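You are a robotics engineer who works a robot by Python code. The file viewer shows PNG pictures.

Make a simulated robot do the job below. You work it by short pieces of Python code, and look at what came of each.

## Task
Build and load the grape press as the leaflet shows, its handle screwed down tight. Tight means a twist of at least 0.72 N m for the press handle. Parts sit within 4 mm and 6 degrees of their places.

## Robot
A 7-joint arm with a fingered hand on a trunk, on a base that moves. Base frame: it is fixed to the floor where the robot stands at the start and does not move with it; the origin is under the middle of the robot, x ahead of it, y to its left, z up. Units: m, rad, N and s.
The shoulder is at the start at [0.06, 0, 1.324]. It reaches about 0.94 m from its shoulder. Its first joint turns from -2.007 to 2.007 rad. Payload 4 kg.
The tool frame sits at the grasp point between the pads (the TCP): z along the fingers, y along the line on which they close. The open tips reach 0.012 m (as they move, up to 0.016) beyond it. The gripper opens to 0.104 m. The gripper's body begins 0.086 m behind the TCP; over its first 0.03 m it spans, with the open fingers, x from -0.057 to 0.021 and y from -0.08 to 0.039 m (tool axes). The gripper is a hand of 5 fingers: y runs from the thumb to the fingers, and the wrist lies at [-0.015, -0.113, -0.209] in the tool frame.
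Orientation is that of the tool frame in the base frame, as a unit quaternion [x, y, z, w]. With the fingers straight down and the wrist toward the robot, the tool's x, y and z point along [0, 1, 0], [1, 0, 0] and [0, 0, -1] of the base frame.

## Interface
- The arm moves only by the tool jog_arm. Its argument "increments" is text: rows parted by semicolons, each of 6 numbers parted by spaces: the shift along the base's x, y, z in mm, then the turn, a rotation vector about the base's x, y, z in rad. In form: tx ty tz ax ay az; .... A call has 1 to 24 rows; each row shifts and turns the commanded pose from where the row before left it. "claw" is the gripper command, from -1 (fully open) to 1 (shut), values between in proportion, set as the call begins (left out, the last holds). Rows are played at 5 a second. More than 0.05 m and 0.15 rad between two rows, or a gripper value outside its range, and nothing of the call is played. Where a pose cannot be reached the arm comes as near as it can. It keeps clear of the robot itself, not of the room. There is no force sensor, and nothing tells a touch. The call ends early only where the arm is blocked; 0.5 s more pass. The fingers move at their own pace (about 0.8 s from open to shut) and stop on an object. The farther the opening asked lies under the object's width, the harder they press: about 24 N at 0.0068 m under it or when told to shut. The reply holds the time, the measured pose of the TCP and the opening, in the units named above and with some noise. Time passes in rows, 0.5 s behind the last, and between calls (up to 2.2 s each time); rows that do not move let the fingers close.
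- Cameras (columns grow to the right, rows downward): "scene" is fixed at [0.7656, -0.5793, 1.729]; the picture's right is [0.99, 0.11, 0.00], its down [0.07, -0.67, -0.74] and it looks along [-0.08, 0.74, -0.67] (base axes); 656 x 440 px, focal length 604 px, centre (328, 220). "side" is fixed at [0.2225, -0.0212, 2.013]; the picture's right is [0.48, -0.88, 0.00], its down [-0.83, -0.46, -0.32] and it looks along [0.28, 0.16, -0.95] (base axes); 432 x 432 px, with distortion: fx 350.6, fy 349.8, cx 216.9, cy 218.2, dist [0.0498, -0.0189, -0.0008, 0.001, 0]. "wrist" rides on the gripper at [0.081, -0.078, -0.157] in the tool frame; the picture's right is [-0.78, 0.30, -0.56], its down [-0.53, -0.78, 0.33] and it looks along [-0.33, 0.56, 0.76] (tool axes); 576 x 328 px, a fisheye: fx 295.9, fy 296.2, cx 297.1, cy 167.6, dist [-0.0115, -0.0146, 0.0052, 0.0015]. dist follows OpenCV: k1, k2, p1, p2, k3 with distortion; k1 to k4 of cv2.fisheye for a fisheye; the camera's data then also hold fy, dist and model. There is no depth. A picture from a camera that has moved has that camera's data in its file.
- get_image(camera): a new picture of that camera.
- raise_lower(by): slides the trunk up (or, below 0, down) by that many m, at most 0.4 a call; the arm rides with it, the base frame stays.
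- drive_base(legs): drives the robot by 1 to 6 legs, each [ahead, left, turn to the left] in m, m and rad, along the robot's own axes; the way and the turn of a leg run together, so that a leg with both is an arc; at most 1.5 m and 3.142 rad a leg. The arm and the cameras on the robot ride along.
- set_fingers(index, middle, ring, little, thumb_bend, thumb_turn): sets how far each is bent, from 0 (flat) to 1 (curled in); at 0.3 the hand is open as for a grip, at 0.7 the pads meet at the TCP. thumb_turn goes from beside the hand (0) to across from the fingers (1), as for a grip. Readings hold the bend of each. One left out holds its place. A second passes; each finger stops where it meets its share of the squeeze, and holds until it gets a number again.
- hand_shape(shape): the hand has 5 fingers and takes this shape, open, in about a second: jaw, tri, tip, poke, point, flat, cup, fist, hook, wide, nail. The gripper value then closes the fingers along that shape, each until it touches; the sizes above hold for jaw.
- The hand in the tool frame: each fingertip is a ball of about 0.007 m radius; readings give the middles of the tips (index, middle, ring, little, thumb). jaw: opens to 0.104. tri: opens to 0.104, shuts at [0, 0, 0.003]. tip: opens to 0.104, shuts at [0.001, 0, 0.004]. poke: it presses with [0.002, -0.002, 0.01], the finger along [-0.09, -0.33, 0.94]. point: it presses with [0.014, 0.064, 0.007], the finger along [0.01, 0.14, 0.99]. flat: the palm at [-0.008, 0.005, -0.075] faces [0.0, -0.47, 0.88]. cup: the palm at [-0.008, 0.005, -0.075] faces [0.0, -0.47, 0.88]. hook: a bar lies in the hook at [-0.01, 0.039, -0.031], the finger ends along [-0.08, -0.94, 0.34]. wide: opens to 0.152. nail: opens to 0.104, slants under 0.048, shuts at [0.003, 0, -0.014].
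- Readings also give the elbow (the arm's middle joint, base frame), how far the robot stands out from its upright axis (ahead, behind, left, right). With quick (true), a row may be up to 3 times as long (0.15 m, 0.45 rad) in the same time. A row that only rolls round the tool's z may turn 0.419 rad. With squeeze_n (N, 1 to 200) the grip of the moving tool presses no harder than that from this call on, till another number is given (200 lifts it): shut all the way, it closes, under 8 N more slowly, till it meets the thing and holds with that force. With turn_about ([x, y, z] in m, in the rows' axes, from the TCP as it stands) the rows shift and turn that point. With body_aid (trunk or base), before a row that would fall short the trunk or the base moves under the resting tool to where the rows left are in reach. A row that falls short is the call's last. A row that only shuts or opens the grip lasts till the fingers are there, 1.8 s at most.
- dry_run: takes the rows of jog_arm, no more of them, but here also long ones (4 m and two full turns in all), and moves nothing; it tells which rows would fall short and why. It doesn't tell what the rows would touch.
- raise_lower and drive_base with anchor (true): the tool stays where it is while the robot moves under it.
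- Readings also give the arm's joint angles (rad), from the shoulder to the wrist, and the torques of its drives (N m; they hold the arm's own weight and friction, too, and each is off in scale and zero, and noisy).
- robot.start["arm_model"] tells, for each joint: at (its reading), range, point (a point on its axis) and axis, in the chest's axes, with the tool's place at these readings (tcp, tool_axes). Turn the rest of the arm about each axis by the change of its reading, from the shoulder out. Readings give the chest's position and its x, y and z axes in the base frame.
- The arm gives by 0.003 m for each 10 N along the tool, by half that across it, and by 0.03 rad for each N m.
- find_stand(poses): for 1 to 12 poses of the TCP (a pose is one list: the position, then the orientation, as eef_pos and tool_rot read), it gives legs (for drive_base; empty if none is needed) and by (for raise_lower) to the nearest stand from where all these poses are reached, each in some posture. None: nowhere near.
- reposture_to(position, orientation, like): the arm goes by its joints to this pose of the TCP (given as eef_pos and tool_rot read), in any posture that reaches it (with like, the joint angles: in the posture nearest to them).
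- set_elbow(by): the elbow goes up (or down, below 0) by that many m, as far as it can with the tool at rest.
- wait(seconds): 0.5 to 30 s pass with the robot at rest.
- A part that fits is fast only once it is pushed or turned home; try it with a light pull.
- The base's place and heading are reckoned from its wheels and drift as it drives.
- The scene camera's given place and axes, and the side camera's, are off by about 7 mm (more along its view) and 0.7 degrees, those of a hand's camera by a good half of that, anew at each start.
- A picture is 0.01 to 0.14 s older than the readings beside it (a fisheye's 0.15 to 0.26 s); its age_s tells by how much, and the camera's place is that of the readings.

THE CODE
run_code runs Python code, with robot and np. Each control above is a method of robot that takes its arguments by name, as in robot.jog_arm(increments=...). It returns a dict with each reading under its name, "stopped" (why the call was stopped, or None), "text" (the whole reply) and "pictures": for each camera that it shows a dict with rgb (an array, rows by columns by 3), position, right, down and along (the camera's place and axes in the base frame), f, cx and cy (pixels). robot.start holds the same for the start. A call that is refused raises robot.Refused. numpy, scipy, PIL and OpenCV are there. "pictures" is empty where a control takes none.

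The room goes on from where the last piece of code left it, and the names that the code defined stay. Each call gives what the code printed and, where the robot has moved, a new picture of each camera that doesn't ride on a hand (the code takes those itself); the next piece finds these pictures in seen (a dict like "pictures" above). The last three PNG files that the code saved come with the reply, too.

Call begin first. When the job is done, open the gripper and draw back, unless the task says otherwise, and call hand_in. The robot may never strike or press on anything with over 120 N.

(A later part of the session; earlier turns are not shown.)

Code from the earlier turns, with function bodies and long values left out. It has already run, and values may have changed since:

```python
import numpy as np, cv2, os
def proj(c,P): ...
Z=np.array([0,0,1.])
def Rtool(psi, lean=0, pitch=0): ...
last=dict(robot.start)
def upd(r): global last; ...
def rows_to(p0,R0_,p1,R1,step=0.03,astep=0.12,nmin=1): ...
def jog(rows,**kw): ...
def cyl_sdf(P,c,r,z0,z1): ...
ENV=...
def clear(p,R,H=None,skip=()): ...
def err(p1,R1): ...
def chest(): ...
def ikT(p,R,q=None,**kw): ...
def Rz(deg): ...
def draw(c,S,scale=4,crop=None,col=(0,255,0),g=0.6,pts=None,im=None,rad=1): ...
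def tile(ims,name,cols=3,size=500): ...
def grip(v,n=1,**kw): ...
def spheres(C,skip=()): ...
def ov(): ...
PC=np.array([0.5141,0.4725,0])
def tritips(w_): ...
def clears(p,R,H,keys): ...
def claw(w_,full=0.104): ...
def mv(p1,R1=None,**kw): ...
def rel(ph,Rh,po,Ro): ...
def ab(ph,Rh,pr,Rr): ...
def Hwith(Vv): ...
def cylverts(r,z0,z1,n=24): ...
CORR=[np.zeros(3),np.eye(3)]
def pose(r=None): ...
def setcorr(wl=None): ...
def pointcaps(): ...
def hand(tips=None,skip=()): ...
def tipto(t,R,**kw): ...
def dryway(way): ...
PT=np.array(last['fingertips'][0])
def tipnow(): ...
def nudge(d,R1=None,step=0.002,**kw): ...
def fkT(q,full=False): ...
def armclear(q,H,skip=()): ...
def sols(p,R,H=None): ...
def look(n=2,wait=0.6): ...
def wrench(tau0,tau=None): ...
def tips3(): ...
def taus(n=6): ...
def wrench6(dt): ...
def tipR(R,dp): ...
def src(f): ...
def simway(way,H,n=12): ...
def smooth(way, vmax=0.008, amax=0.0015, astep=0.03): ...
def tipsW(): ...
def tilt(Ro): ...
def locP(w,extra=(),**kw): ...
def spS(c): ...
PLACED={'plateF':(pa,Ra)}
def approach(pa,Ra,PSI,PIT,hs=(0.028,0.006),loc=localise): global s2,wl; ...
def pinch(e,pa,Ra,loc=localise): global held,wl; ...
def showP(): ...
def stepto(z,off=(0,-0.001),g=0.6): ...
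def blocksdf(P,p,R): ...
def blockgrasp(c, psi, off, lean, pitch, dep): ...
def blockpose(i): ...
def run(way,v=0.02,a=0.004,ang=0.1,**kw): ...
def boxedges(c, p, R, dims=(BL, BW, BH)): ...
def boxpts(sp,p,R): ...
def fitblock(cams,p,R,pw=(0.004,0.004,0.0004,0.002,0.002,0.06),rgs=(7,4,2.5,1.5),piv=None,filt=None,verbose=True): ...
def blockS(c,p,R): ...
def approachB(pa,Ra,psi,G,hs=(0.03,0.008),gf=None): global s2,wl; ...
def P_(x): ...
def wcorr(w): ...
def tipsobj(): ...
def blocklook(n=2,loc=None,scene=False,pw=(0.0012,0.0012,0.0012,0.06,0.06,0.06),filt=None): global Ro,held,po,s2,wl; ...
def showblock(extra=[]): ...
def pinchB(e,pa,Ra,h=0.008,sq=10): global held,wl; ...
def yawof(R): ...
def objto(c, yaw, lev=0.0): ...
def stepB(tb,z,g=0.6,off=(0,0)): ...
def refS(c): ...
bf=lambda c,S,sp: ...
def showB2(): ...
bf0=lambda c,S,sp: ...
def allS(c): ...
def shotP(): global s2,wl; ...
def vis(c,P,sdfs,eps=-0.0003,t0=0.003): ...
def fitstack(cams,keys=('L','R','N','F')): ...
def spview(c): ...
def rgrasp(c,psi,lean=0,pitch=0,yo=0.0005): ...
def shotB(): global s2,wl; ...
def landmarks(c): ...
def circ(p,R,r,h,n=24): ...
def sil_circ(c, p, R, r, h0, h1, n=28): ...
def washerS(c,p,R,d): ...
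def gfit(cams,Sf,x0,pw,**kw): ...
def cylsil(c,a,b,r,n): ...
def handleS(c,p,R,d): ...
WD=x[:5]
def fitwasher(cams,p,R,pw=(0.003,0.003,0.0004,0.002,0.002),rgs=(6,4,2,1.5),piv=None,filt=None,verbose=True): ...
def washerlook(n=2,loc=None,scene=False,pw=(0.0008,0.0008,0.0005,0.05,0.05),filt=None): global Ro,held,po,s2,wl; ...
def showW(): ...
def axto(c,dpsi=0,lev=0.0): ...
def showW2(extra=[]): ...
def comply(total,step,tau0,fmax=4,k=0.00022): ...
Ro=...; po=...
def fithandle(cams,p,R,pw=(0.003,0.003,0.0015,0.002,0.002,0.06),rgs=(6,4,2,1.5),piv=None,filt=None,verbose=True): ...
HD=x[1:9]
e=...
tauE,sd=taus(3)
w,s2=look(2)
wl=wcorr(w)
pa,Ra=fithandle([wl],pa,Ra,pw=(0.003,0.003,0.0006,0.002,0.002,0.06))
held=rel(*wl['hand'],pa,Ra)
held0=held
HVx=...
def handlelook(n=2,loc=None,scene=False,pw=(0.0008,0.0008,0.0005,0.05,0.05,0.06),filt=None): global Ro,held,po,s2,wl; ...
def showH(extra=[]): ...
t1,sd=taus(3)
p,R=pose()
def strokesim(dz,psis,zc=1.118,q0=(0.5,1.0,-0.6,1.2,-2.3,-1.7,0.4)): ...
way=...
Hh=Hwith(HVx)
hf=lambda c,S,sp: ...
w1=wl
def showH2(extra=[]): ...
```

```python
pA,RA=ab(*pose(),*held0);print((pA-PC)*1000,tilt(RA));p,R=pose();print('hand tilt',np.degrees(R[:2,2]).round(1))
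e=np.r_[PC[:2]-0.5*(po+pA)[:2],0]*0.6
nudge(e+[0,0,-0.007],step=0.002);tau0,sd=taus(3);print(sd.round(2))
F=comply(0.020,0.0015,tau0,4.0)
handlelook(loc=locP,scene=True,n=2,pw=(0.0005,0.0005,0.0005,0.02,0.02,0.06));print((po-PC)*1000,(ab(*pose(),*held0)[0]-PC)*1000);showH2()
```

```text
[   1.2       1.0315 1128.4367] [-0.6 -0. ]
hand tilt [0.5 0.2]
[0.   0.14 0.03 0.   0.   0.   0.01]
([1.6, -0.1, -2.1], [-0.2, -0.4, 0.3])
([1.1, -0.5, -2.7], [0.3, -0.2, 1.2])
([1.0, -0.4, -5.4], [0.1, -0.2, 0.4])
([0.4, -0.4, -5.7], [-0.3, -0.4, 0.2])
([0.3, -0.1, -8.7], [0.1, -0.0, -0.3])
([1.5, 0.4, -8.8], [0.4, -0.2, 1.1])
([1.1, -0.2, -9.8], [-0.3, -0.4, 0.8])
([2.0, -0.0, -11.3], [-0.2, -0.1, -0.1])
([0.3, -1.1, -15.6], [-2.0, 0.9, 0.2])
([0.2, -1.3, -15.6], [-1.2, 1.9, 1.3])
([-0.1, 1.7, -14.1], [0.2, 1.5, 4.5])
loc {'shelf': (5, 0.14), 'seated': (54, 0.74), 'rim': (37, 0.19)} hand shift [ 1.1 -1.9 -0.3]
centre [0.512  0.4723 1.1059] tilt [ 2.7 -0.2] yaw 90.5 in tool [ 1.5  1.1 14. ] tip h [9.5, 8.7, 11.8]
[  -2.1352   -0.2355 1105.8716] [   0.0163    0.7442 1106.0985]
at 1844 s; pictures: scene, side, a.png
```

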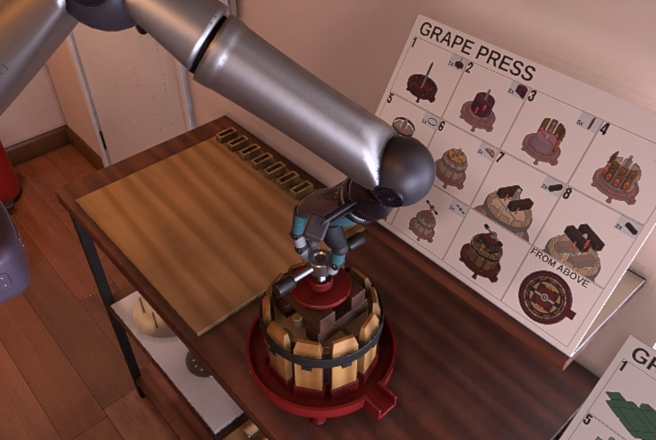

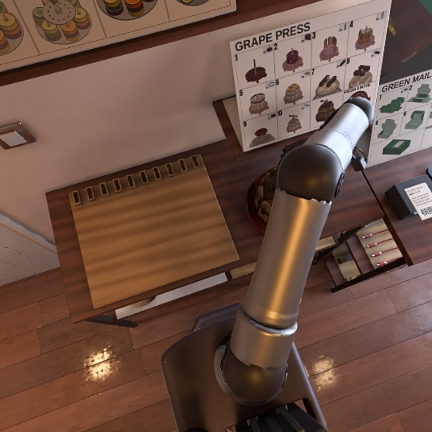

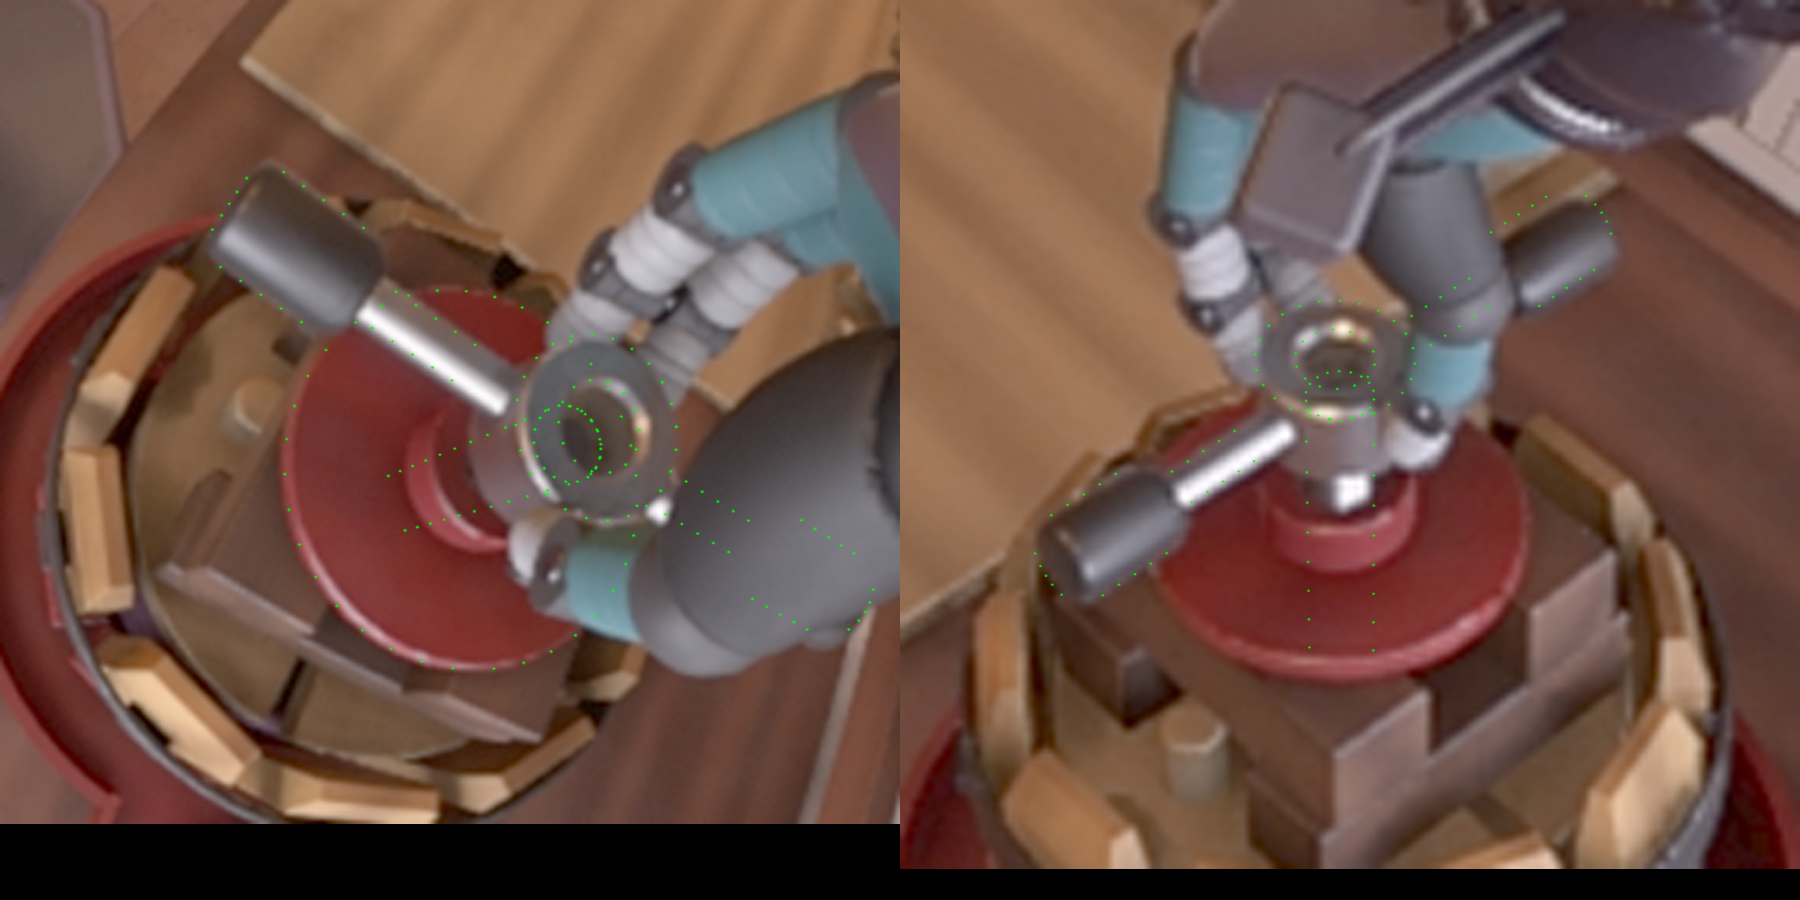

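```python
PITCH=0.004
def twist(deg,rate=6.0,dzdeg=PITCH/360,c=None):
    p,R=pose();c=p+R@held0[0] if c is None else c;n=int(np.ceil(abs(deg)/rate))+2
    s=np.cumsum(np.minimum(1,np.minimum(np.arange(n)+1,n-np.arange(n))/2.0));s=np.r_[0,s/s[-1]]*deg
    Ps=[(c+Rz(-a)@(p-c)-Z*a*dzdeg,Rz(-a)@R) for a in s];rows=[]
    for (a,b),(c_,d) in zip(Ps[:-1],Ps[1:]): rows+=rows_to(a,b,c_,d,9,9,1)
    r=jog(rows)
    if r['stopped']: print(r['text'])
    return err(*Ps[-1])
def q7t(): return round(float(np.array(last['joint torques'])[6]),2)
print(np.round(last['joint torques'],2))
for i in range(2):
    e,a=twist(50);print(e.round(1),a.round(1),np.round(last['joint angles'],2),np.round(last['joint torques'],2))
    handlelook(loc=locP,scene=True,n=2,pw=(0.0005,0.0005,0.0005,0.02,0.02,0.06));print((po-PC)*1000,(ab(*pose(),*held0)[0]-PC)*1000)
showH2()
```

```text
[  0.16 -19.44  -2.56  -3.99   0.07  -0.7    0.03]
[-1.1  1.1  0.8] [ 0.2 -0.1 -0.4] [ 0.61  0.82 -0.37  1.54 -2.1  -1.14  0.91] [ -0.75 -16.61  -2.22  -2.62   0.41  -0.52   0.07]
loc {'shelf': (2, 0.05), 'seated': (58, 0.59), 'rim': (40, 0.15)} hand shift [ 0.6 -1.2  0.2]
centre [0.5129 0.4742 1.1047] tilt [ 1.7 -2.8] yaw 42.9 in tool [ 1.   1.2 14.3] tip h [8.5, 8.7, 12.9]
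[  -1.1859    1.7266 1104.7243] [   0.6147    0.3281 1105.1927]
[-0.8  1.6  0.8] [ 0.2  0.  -0.3] [ 0.49  0.66 -0.39  1.88 -1.65 -0.58  1.24] [ -1.77 -14.28  -1.38  -3.14   0.59  -0.4    0.14]
loc {'shelf': (11, 0.93), 'seated': (38, 0.4), 'rim': (39, 0.16)} hand shift [ 0.3 -0.1  2.5]
centre [0.515  0.4735 1.1061] tilt [-1.  -2.6] yaw -6.1 in tool [ 1.   0.2 13.9] tip h [8.2, 8.6, 12.8]
[   0.8772    1.0407 1106.058 ] [   1.0549   -0.2366 1106.1707]
at 1850 s; pictures: scene, side, a.png
```

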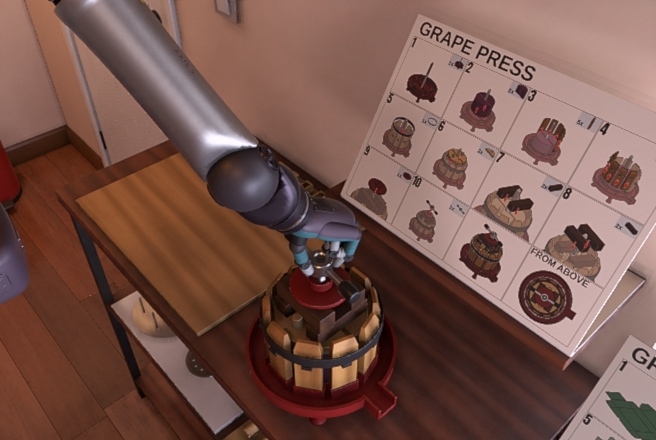

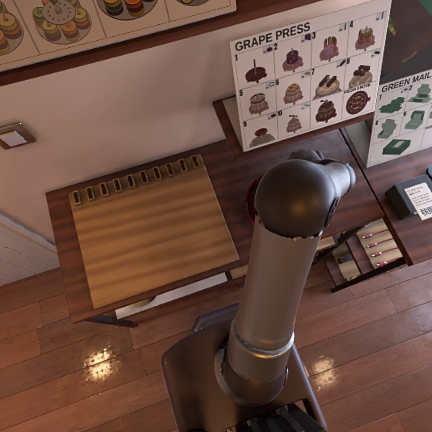

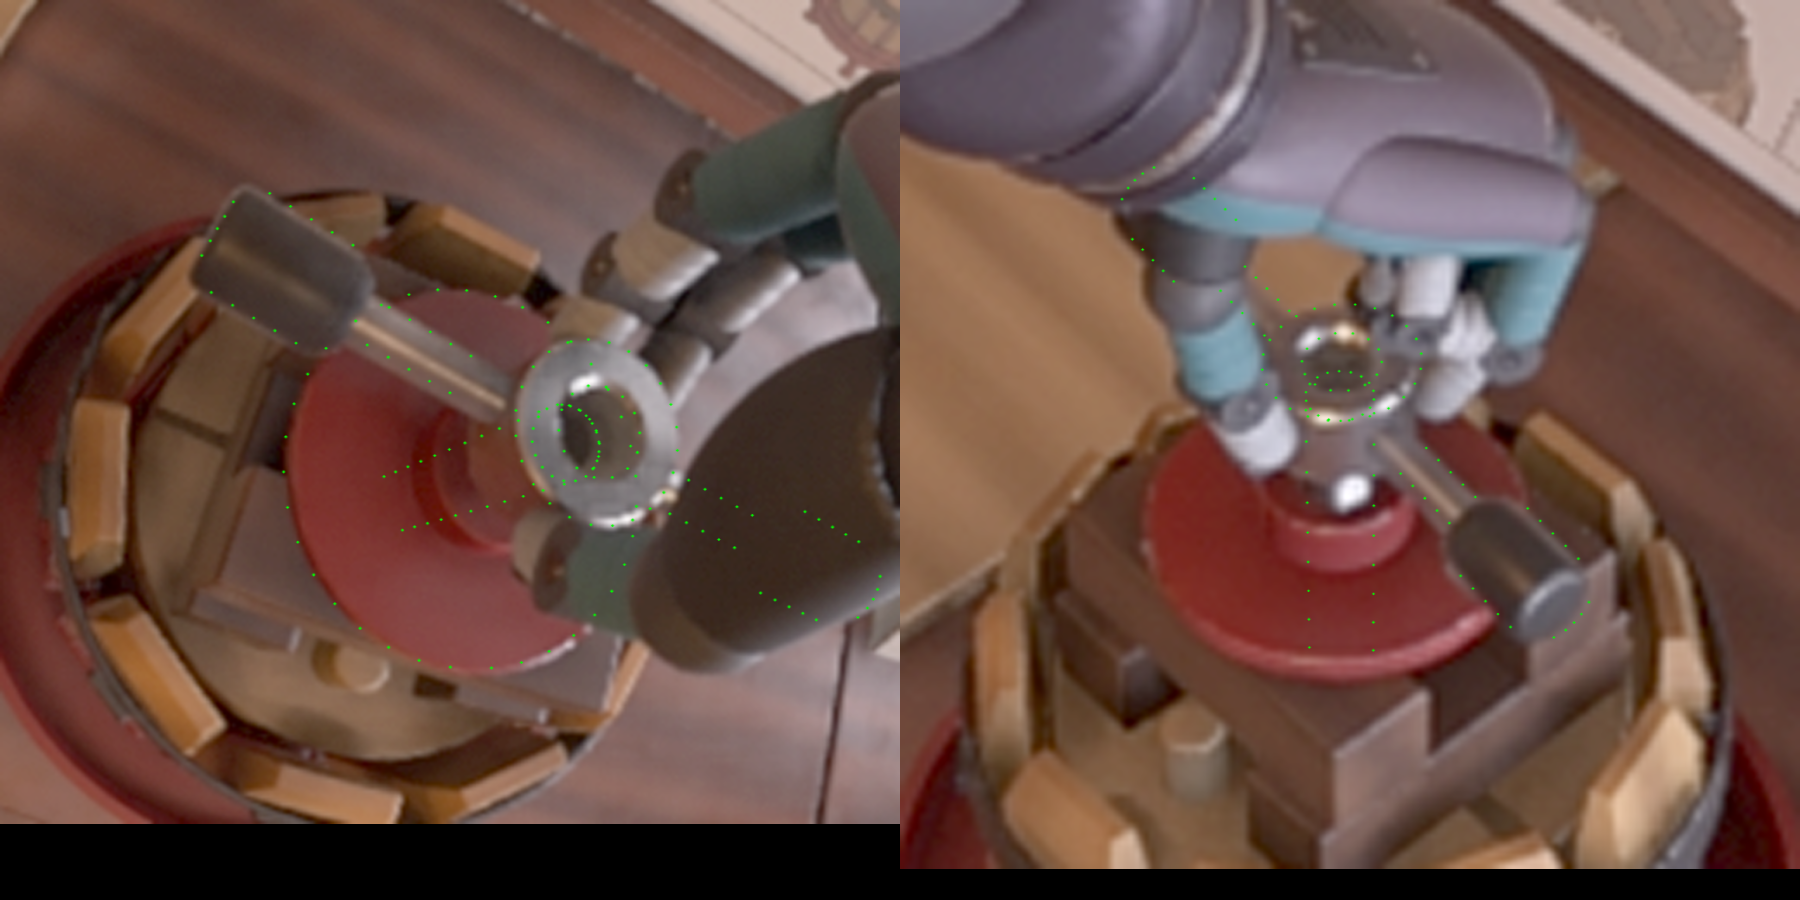

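```python
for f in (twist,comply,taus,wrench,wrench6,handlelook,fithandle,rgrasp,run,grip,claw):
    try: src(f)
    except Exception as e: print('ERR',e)
print(HD)
print(pose())
```

```text
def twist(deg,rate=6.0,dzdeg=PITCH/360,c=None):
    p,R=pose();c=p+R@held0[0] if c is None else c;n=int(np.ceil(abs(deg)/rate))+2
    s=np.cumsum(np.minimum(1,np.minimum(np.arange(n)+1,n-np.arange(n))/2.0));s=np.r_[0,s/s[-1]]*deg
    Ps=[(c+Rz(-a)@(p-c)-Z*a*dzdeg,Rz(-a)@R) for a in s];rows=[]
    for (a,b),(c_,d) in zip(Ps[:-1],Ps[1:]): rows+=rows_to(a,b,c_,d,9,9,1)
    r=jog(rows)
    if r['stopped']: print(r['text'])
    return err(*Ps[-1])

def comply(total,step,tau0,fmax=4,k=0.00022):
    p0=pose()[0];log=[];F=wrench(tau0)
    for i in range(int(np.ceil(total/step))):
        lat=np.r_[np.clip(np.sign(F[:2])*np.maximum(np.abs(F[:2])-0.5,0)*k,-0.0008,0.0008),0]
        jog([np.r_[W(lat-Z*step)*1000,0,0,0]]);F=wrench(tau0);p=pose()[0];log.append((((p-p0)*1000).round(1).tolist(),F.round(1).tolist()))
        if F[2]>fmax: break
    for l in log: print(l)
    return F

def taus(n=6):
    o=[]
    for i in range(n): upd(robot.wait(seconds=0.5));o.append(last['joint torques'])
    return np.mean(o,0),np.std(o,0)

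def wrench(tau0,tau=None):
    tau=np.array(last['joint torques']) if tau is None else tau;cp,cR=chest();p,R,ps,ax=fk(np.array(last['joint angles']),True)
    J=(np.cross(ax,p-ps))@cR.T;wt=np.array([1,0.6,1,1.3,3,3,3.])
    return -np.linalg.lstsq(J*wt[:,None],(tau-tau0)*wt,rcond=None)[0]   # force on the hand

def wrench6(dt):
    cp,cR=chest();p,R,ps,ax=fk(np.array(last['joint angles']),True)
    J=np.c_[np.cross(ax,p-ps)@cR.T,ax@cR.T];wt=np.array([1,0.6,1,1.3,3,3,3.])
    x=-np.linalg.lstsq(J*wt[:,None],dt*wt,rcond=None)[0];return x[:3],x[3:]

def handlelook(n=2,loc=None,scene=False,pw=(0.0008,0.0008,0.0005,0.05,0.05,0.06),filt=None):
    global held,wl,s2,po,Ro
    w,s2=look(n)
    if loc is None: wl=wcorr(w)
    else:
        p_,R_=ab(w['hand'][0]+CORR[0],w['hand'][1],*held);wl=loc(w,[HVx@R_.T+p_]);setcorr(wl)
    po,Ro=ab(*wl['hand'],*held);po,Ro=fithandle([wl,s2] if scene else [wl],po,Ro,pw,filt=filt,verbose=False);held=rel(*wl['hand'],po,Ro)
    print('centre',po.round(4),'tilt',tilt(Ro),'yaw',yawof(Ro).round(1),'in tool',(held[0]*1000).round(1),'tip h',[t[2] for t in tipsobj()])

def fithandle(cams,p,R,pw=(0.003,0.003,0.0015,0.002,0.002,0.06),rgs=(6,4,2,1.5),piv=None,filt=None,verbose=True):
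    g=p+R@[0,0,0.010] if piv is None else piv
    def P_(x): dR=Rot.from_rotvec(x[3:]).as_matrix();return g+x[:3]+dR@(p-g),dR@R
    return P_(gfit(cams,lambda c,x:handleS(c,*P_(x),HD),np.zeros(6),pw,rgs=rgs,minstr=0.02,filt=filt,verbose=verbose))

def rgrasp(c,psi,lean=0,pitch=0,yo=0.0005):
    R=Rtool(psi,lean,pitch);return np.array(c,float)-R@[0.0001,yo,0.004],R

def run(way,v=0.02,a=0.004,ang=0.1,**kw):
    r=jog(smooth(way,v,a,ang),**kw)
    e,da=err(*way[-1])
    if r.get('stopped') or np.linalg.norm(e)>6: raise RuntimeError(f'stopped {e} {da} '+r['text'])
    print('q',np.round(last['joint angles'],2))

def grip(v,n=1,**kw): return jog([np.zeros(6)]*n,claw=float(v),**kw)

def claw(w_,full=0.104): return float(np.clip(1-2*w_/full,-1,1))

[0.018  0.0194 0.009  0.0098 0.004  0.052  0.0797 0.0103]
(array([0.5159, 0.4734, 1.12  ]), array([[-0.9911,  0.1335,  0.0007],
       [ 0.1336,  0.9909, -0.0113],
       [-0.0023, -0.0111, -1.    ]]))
at 1850 s; pictures: none, as the robot has not moved
```

```python
handlelook(loc=locP,scene=True)
showH2()
t0,sd=taus(6);print(t0.round(2),sd.round(2))
print(last['joint angles'],last.keys())
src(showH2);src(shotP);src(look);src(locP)
```

```text
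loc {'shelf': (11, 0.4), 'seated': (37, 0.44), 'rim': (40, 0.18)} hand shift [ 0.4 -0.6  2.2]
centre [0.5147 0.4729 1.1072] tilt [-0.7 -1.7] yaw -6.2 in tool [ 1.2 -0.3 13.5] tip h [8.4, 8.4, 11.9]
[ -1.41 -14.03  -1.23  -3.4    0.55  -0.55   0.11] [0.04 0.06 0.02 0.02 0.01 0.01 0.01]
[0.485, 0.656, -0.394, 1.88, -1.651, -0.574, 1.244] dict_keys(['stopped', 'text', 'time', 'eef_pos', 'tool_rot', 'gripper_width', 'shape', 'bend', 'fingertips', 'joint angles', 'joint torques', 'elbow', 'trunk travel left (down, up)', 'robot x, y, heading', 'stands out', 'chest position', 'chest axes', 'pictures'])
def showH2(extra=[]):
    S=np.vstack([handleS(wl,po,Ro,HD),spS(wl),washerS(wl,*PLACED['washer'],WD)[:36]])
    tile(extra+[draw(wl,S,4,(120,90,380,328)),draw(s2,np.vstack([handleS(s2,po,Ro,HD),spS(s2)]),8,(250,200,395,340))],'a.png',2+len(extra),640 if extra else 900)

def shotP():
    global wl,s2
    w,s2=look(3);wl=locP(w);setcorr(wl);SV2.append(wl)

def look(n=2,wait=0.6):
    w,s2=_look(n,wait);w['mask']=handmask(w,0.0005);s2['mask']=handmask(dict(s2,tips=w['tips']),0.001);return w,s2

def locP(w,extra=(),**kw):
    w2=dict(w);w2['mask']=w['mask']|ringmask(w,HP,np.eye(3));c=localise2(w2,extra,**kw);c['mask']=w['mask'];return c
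at 1854 s; pictures: scene, side, a.png
```

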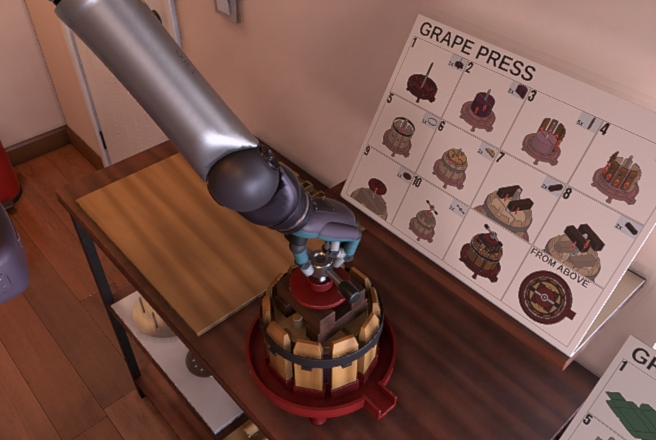

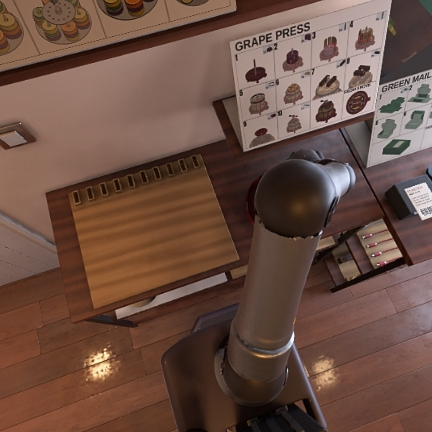

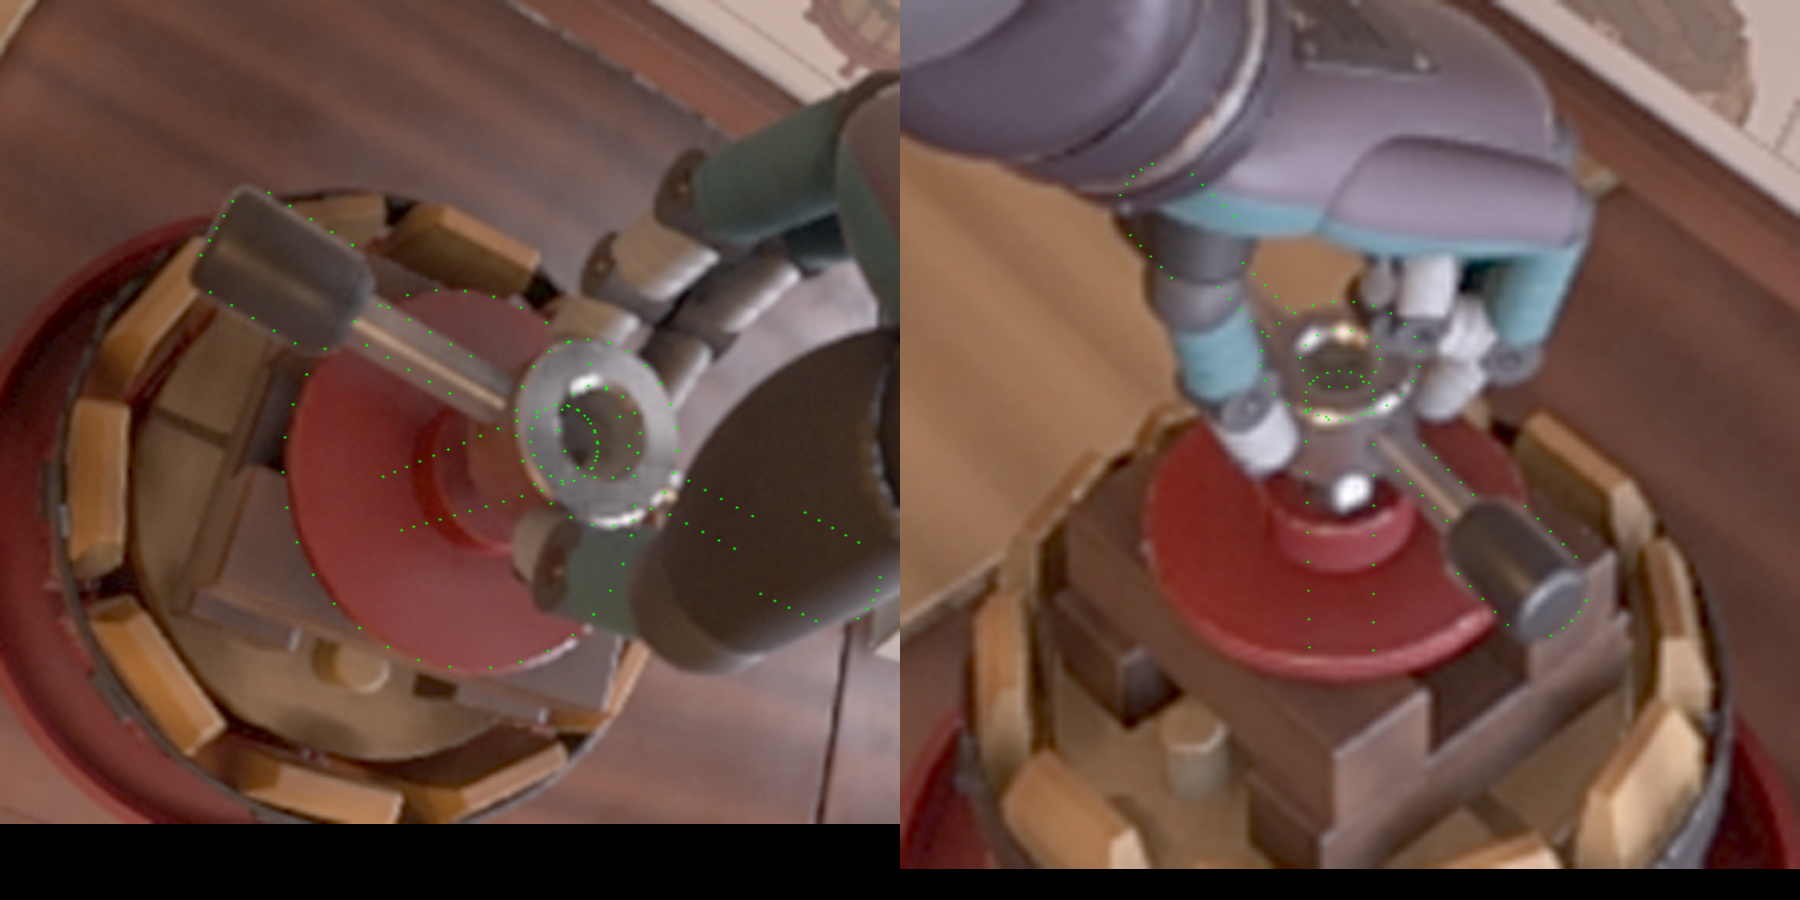

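```python
p0,R0=pose();log=[]
for i in range(7):
    jog([np.r_[0,0,0.6,0,0,0]]);t,_=taus(2);F=wrench(t0,t);p=pose()[0];print(i,((p-p0)*1000).round(1),F.round(1),last['gripper_width'])
    if F[2]<-8: break
```

```text
0 [ 0.2 -0.1 -0.2] [ 0.6 -0.6 -1.4] 0.0259
1 [ 0.2 -0.1  0.1] [ 0.8 -0.6 -3.2] 0.0259
2 [ 0.1 -0.2  0.1] [ 0.7 -0.4 -3.4] 0.0257
3 [ 0.  -0.2  0.2] [ 0.7 -0.6 -3.7] 0.0257
4 [ 0.1 -0.7 -0.8] [ 0.8 -0.4 -5.7] 0.0258
5 [ 0.1 -0.7 -0.8] [ 0.9 -0.3 -5.7] 0.0258
6 [-0.  -0.7 -0.5] [ 0.9 -0.2 -7.6] 0.0257
at 1863 s; pictures: scene, side
```

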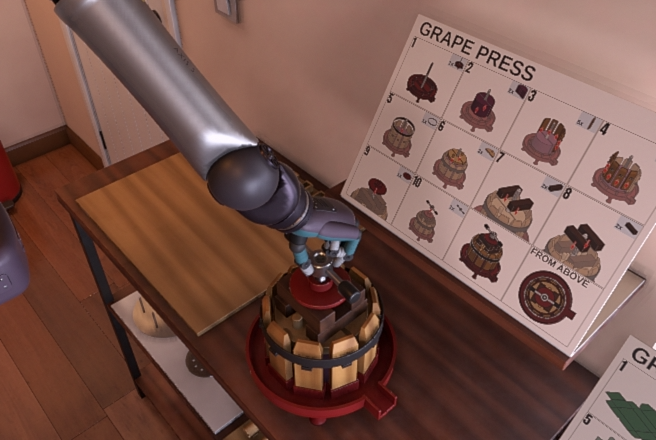

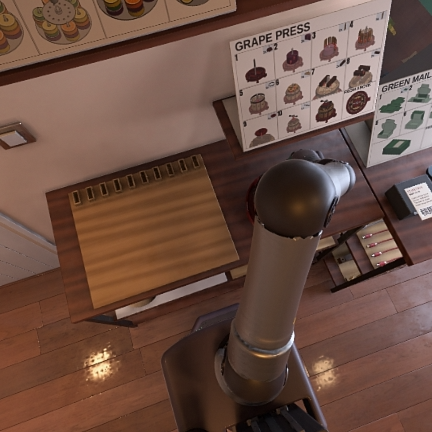

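```python
for i in range(3):
    jog([np.r_[0,0,0.6,0,0,0]]);t,_=taus(2);F=wrench(t0,t);p=pose()[0];print(i,((p-p0)*1000).round(1),F.round(1),last['gripper_width'])
    if F[2]<-11: break
handlelook(loc=locP,scene=True)
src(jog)
```

```text
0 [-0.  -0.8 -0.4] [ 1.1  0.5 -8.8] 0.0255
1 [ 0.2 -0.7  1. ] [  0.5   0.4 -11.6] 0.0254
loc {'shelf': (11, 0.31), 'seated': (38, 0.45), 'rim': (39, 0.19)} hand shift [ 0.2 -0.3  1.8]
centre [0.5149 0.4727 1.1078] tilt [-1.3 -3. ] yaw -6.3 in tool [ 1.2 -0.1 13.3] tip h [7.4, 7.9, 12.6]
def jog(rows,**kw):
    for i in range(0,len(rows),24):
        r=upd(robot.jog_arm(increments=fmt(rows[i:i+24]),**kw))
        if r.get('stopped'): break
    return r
at 1867 s; pictures: scene, side
```

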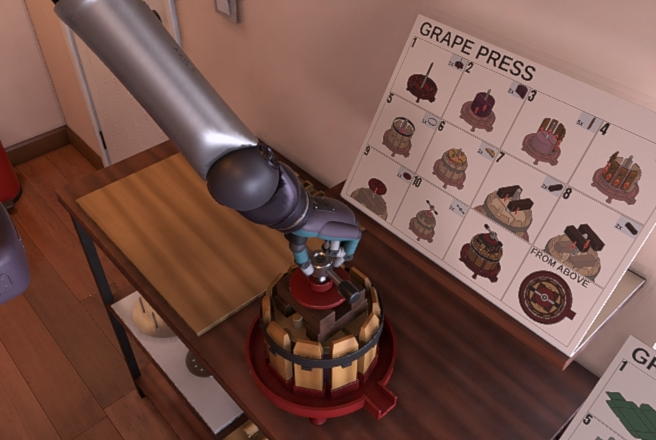

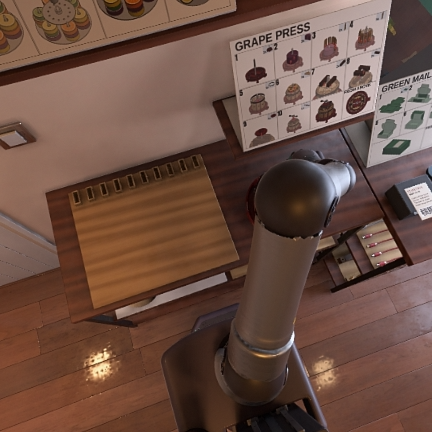

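```python
for i in range(8):
    jog([np.r_[0,0,-0.6,0,0,0]]);t,_=taus(2);F=wrench(t0,t);p=pose()[0];print(i,((p-p0)*1000).round(1),F.round(1),last['gripper_width'])
    if F[2]>-3.5: break
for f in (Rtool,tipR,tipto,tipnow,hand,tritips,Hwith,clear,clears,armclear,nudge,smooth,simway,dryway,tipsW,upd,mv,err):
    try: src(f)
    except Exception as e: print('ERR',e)
print(ENV.keys())
```

```text
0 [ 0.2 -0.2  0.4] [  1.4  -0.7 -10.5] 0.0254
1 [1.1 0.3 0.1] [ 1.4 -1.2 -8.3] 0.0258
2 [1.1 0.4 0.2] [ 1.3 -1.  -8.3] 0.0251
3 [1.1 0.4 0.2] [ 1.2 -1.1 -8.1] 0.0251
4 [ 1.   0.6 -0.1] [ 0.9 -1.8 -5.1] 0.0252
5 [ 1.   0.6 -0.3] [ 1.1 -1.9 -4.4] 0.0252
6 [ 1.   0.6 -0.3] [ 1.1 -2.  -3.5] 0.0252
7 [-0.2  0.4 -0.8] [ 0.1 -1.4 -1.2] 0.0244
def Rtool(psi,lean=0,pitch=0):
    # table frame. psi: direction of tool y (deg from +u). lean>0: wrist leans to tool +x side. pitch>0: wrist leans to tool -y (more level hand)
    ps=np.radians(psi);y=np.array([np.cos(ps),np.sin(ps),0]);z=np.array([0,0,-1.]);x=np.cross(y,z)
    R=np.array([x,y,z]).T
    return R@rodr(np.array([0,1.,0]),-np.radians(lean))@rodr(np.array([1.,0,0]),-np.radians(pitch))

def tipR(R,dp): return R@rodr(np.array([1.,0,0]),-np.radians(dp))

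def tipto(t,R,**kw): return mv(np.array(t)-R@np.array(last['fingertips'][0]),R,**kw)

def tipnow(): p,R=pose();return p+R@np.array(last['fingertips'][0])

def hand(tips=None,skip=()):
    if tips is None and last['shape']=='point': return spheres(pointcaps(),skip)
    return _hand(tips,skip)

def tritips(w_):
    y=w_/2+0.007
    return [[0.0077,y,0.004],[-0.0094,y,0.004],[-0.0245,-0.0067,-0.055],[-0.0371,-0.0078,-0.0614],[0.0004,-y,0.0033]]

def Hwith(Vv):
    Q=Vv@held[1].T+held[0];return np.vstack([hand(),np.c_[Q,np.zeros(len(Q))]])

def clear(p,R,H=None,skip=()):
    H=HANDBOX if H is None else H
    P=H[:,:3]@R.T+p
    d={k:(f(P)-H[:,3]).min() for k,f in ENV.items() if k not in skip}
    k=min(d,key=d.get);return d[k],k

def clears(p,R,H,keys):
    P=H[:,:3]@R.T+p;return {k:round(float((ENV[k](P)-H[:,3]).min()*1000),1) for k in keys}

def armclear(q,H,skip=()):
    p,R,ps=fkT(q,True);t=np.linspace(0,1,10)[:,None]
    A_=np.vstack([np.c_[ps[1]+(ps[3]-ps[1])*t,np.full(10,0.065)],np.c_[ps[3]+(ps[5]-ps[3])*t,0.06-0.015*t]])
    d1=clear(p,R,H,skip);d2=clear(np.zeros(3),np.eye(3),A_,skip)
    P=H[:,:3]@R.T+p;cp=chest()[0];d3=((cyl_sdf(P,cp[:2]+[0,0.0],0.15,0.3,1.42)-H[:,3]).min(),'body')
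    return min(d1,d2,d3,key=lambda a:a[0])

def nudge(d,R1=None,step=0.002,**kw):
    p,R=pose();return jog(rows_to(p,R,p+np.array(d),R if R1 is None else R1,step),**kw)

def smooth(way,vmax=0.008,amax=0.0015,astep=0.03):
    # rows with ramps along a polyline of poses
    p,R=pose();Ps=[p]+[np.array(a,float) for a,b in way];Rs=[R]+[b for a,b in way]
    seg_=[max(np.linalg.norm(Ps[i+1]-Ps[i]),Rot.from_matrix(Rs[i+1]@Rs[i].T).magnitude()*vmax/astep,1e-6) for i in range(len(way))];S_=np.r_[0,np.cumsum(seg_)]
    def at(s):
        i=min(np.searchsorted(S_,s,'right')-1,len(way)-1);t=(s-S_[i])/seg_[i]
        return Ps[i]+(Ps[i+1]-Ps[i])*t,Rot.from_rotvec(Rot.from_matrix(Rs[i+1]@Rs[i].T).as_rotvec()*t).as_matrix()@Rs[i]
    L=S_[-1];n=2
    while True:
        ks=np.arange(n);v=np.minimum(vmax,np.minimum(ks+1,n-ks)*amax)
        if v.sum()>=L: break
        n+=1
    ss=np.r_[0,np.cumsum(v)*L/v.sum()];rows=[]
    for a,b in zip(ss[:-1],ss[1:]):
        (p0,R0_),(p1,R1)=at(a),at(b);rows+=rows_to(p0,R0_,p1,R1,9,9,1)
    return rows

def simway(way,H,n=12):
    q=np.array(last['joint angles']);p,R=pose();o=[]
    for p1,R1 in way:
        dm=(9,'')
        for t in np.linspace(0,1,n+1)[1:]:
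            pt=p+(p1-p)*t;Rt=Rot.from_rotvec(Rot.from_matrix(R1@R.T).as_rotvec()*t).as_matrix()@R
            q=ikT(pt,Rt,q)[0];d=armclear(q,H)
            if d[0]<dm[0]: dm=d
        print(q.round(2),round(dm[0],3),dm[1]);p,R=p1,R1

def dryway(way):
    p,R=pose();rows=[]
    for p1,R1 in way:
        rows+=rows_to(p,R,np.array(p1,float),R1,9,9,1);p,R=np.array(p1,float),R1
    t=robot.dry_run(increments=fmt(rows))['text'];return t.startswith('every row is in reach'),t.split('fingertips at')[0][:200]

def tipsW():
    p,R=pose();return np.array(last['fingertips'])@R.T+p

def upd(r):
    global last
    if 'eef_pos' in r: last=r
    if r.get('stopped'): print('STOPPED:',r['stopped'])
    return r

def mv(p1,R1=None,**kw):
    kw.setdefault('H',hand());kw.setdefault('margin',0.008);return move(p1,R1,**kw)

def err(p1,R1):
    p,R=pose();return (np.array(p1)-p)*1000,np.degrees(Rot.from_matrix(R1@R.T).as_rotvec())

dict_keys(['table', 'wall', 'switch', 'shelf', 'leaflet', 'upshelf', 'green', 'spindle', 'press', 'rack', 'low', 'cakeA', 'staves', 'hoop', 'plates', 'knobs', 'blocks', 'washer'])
at 1878 s; pictures: scene, side
```

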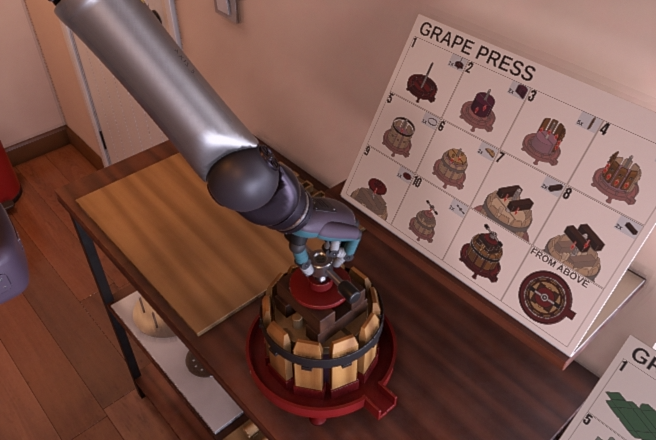

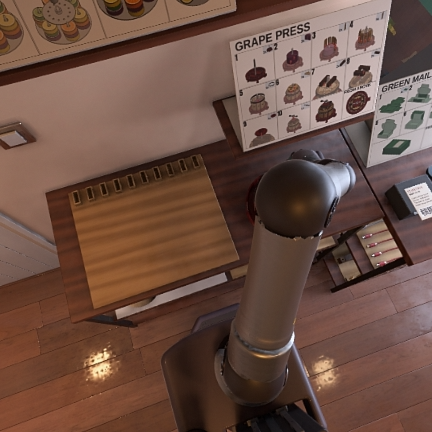

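```python
print(np.round(last['fingertips'],4))
grip(claw(0.04),3,squeeze_n=14);print(last['gripper_width'])
grip(claw(0.056),3);print(last['gripper_width'])
tfree,_=taus(3);print(wrench(t0,tfree).round(1))
p,R=pose();run([(p+Z*0.035,R)],0.006,0.002)
w,s2=look(3);wl=locP(w,[HVx@Ro.T+po]);setcorr(wl)
po,Ro=fithandle([wl,s2],po,Ro,pw=(0.001,0.001,0.003,0.03,0.03,0.1));print(po.round(4),tilt(Ro),yawof(Ro))
showH2()
```

```text
[[ 0.0083  0.019   0.0052]
 [-0.0085  0.0172  0.0042]
 [-0.0256 -0.0035 -0.0658]
 [-0.0367 -0.0047 -0.0703]
 [ 0.0008 -0.0238  0.0033]]
0.0408
0.055
[-1.3  1.8 -4.4]
q [ 0.44  0.58 -0.44  1.88 -1.78 -0.6   1.39]
loc {'shelf': (5, 0.15), 'seated': (32, 0.49), 'rim': (42, 0.08)} hand shift [0.1 0.  0.5]
fit [(59, 0.37), (68, 0.27)]
[0.515  0.4728 1.1063] [-2.  -3.2] -6.349376285496396
at 1885 s; pictures: scene, side, a.png
```

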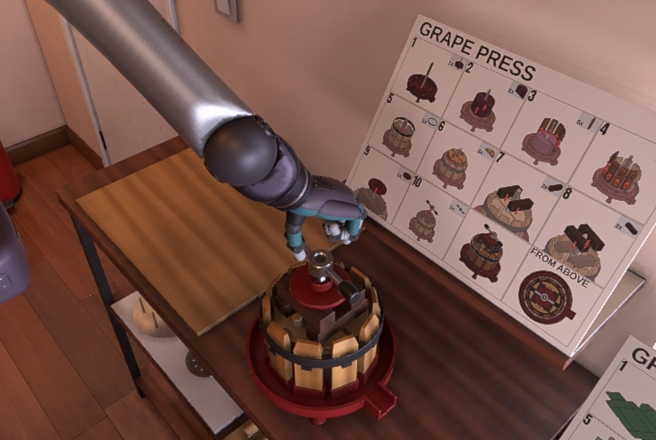

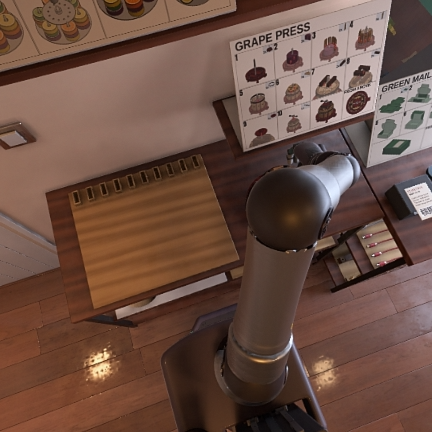

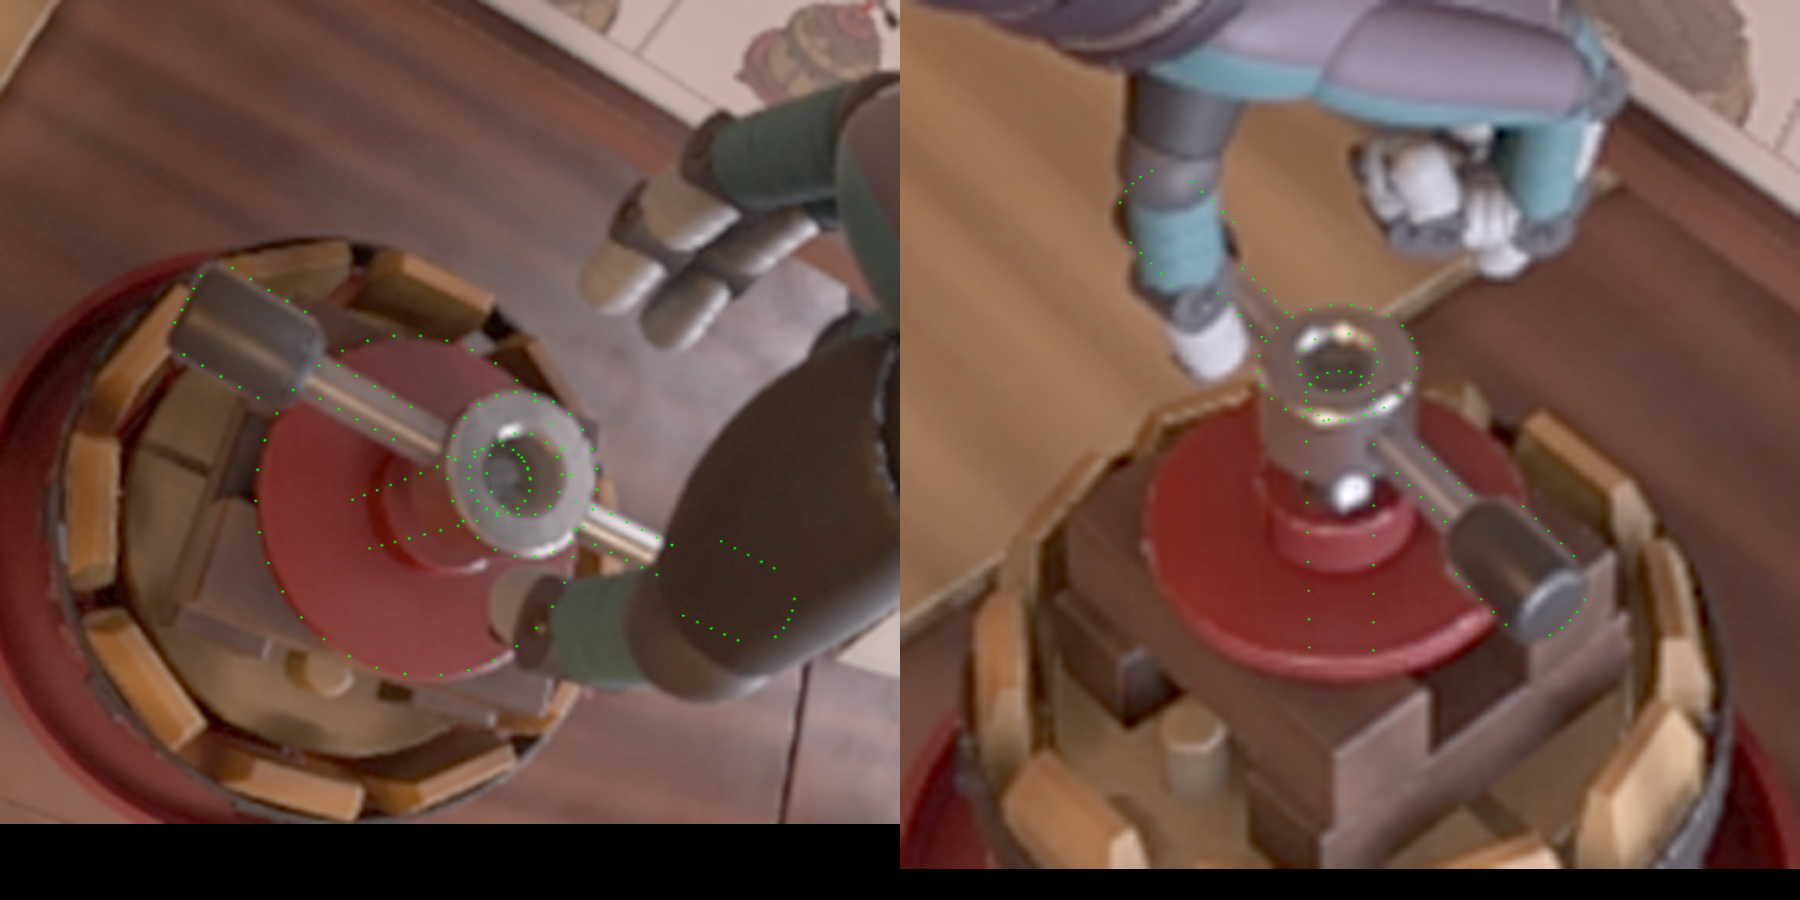

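```python
print(PT)
Hp=spheres(pointcaps());Hrest=spheres(pointcaps(),('t0',))
def swept(P,zo): # swept handle
    return np.minimum(cyl_sdf(P,PC,0.081,zo-0.002,zo+0.0205),cyl_sdf(P,PC,0.008,1.0,1.115))
def crankpose(a,r,z,R): return np.array([PC[0]+r*np.cos(np.radians(a)),PC[1]+r*np.sin(np.radians(a)),z])-R@np.array(PT)
q00=np.array(last['joint angles'])
for psi in (100,120,140,160):
  for pitch in (0,-10,-20):
    R=Rtool(psi,0,pitch);Q=[];cl=[];ce=[]
    q=sols(crankpose(0,0.0,1.11,R),R,Hp)
    if not q: print(psi,pitch,'none');continue
    q=q[0][1]
    for a in range(0,360,30):
        zo=1.091;p=crankpose(a,0.037,zo+0.0098-0.003,R);q=ikT(p,R,q)[0];Q.append(q)
        H2=np.array([h for h in spheres([c for c in pointcaps() if c[4] not in('t0','f0')])]);P=H2[:,:3]@R.T+p;cl.append((swept(P,zo)-H2[:,3]).min());ce.append(armclear(q,Hp,('washer','spindle')))
    Q=np.array(Q);print(psi,pitch,Q.min(0).round(2),Q.max(0).round(2),round(min(cl),4),min(ce,key=lambda a:a[0]))
```

```text
[0.0151 0.0633 0.    ]
100 0 [ 0.32  0.79 -0.88  1.71 -1.64 -1.22  0.81] [ 0.52  0.97 -0.74  1.98 -1.55 -1.03  1.  ] 0.0008 (np.float64(0.022488221260802514), 'blocks')
100 -10 [ 0.11  0.87 -0.99  1.65 -1.72 -1.17  1.02] [ 0.32  0.99 -0.96  1.92 -1.66 -1.08  1.21] 0.0061 (np.float64(0.022488217822765326), 'blocks')
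100 -20 [ 0.8   0.58  0.02  1.56  0.32  0.59 -1.37] [ 0.94  0.73  0.08  1.83  0.39  0.72 -1.17] 0.0117 (np.float64(0.022488205248199493), 'blocks')
120 0 [ 0.42  0.88 -0.72  1.46 -1.85 -1.31  0.72] [ 0.62  1.   -0.65  1.75 -1.76 -1.22  0.9 ] 0.0008 (np.float64(0.022487981911726622), 'blocks')
120 -10 [ 0.22  0.93 -0.94  1.45 -1.84 -1.34  0.83] [ 0.41  1.05 -0.91  1.74 -1.79 -1.23  1.02] 0.0063 (np.float64(0.02248798186384137), 'blocks')
120 -20 [ 0.88  0.66  0.11  1.41  0.24  0.73 -1.59] [ 1.04  0.81  0.2   1.71  0.28  0.88 -1.44] 0.0121 (np.float64(0.022487979356721748), 'blocks')
140 0 [ 0.48  0.98 -0.7   1.18 -1.97 -1.49  0.62] [ 0.65  1.12 -0.65  1.52 -1.91 -1.4   0.8 ] 0.0009 (np.float64(0.02248775197788399), 'blocks')
140 -10 [ 0.29  1.   -0.9   1.23 -2.01 -1.45  0.66] [ 0.51  1.11 -0.78  1.56 -1.91 -1.38  0.85] 0.0065 (np.float64(0.022487755468548414), 'blocks')
140 -20 [ 0.11  1.05 -1.08  1.26 -1.95 -1.43  0.72] [ 0.32  1.15 -1.03  1.58 -1.91 -1.35  0.91] 0.012 (np.float64(0.022487763469560267), 'blocks')
160 0 [ 0.49  1.08 -0.7   0.88 -2.09 -1.69  0.49] [ 0.67  1.24 -0.65  1.29 -2.03 -1.57  0.7 ] 0.0008 (np.float64(0.022487559192689736), 'blocks')
160 -10 [ 0.31  1.07 -0.89  1.01 -2.08 -1.6   0.48] [ 0.53  1.2  -0.79  1.38 -2.   -1.51  0.67] 0.0061 (np.float64(0.022487565943500536), 'blocks')
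160 -20 [ 0.13  1.09 -1.07  1.12 -2.   -1.53  0.48] [ 0.34  1.2  -1.02  1.46 -1.97 -1.44  0.68] 0.0117 (np.float64(0.022487583625892753), 'blocks')
at 1885 s; pictures: none, as the robot has not moved
```

```python
ZO=po[2]
ENV['handle']=lambda P:cyl_sdf(P,PC,0.081,ZO-0.002,ZO+0.0205)
p,R=pose();run([(p+Z*0.03,R)],0.01,0.003)
upd(robot.hand_shape(shape='point'));print(np.round(last['fingertips'],4))
RC=Rtool(115,0,-20)
way=[(crankpose(45,0.036,1.17,RC),RC)]
simway(way,hand());print(dryway(way))
```

```text
q [ 0.4   0.52 -0.5   1.86 -1.89 -0.63  1.51]
[[ 0.0139  0.0663 -0.0023]
 [-0.0085 -0.0073 -0.0531]
 [-0.0247 -0.0097 -0.0563]
 [-0.0373 -0.0111 -0.0611]
 [ 0.0187  0.033  -0.0269]]
[ 0.19  0.99 -1.15  1.41 -1.94 -1.4   1.26] 0.036 handle
(True, 'every row is in reach\n')
at 1888 s; pictures: scene, side
```

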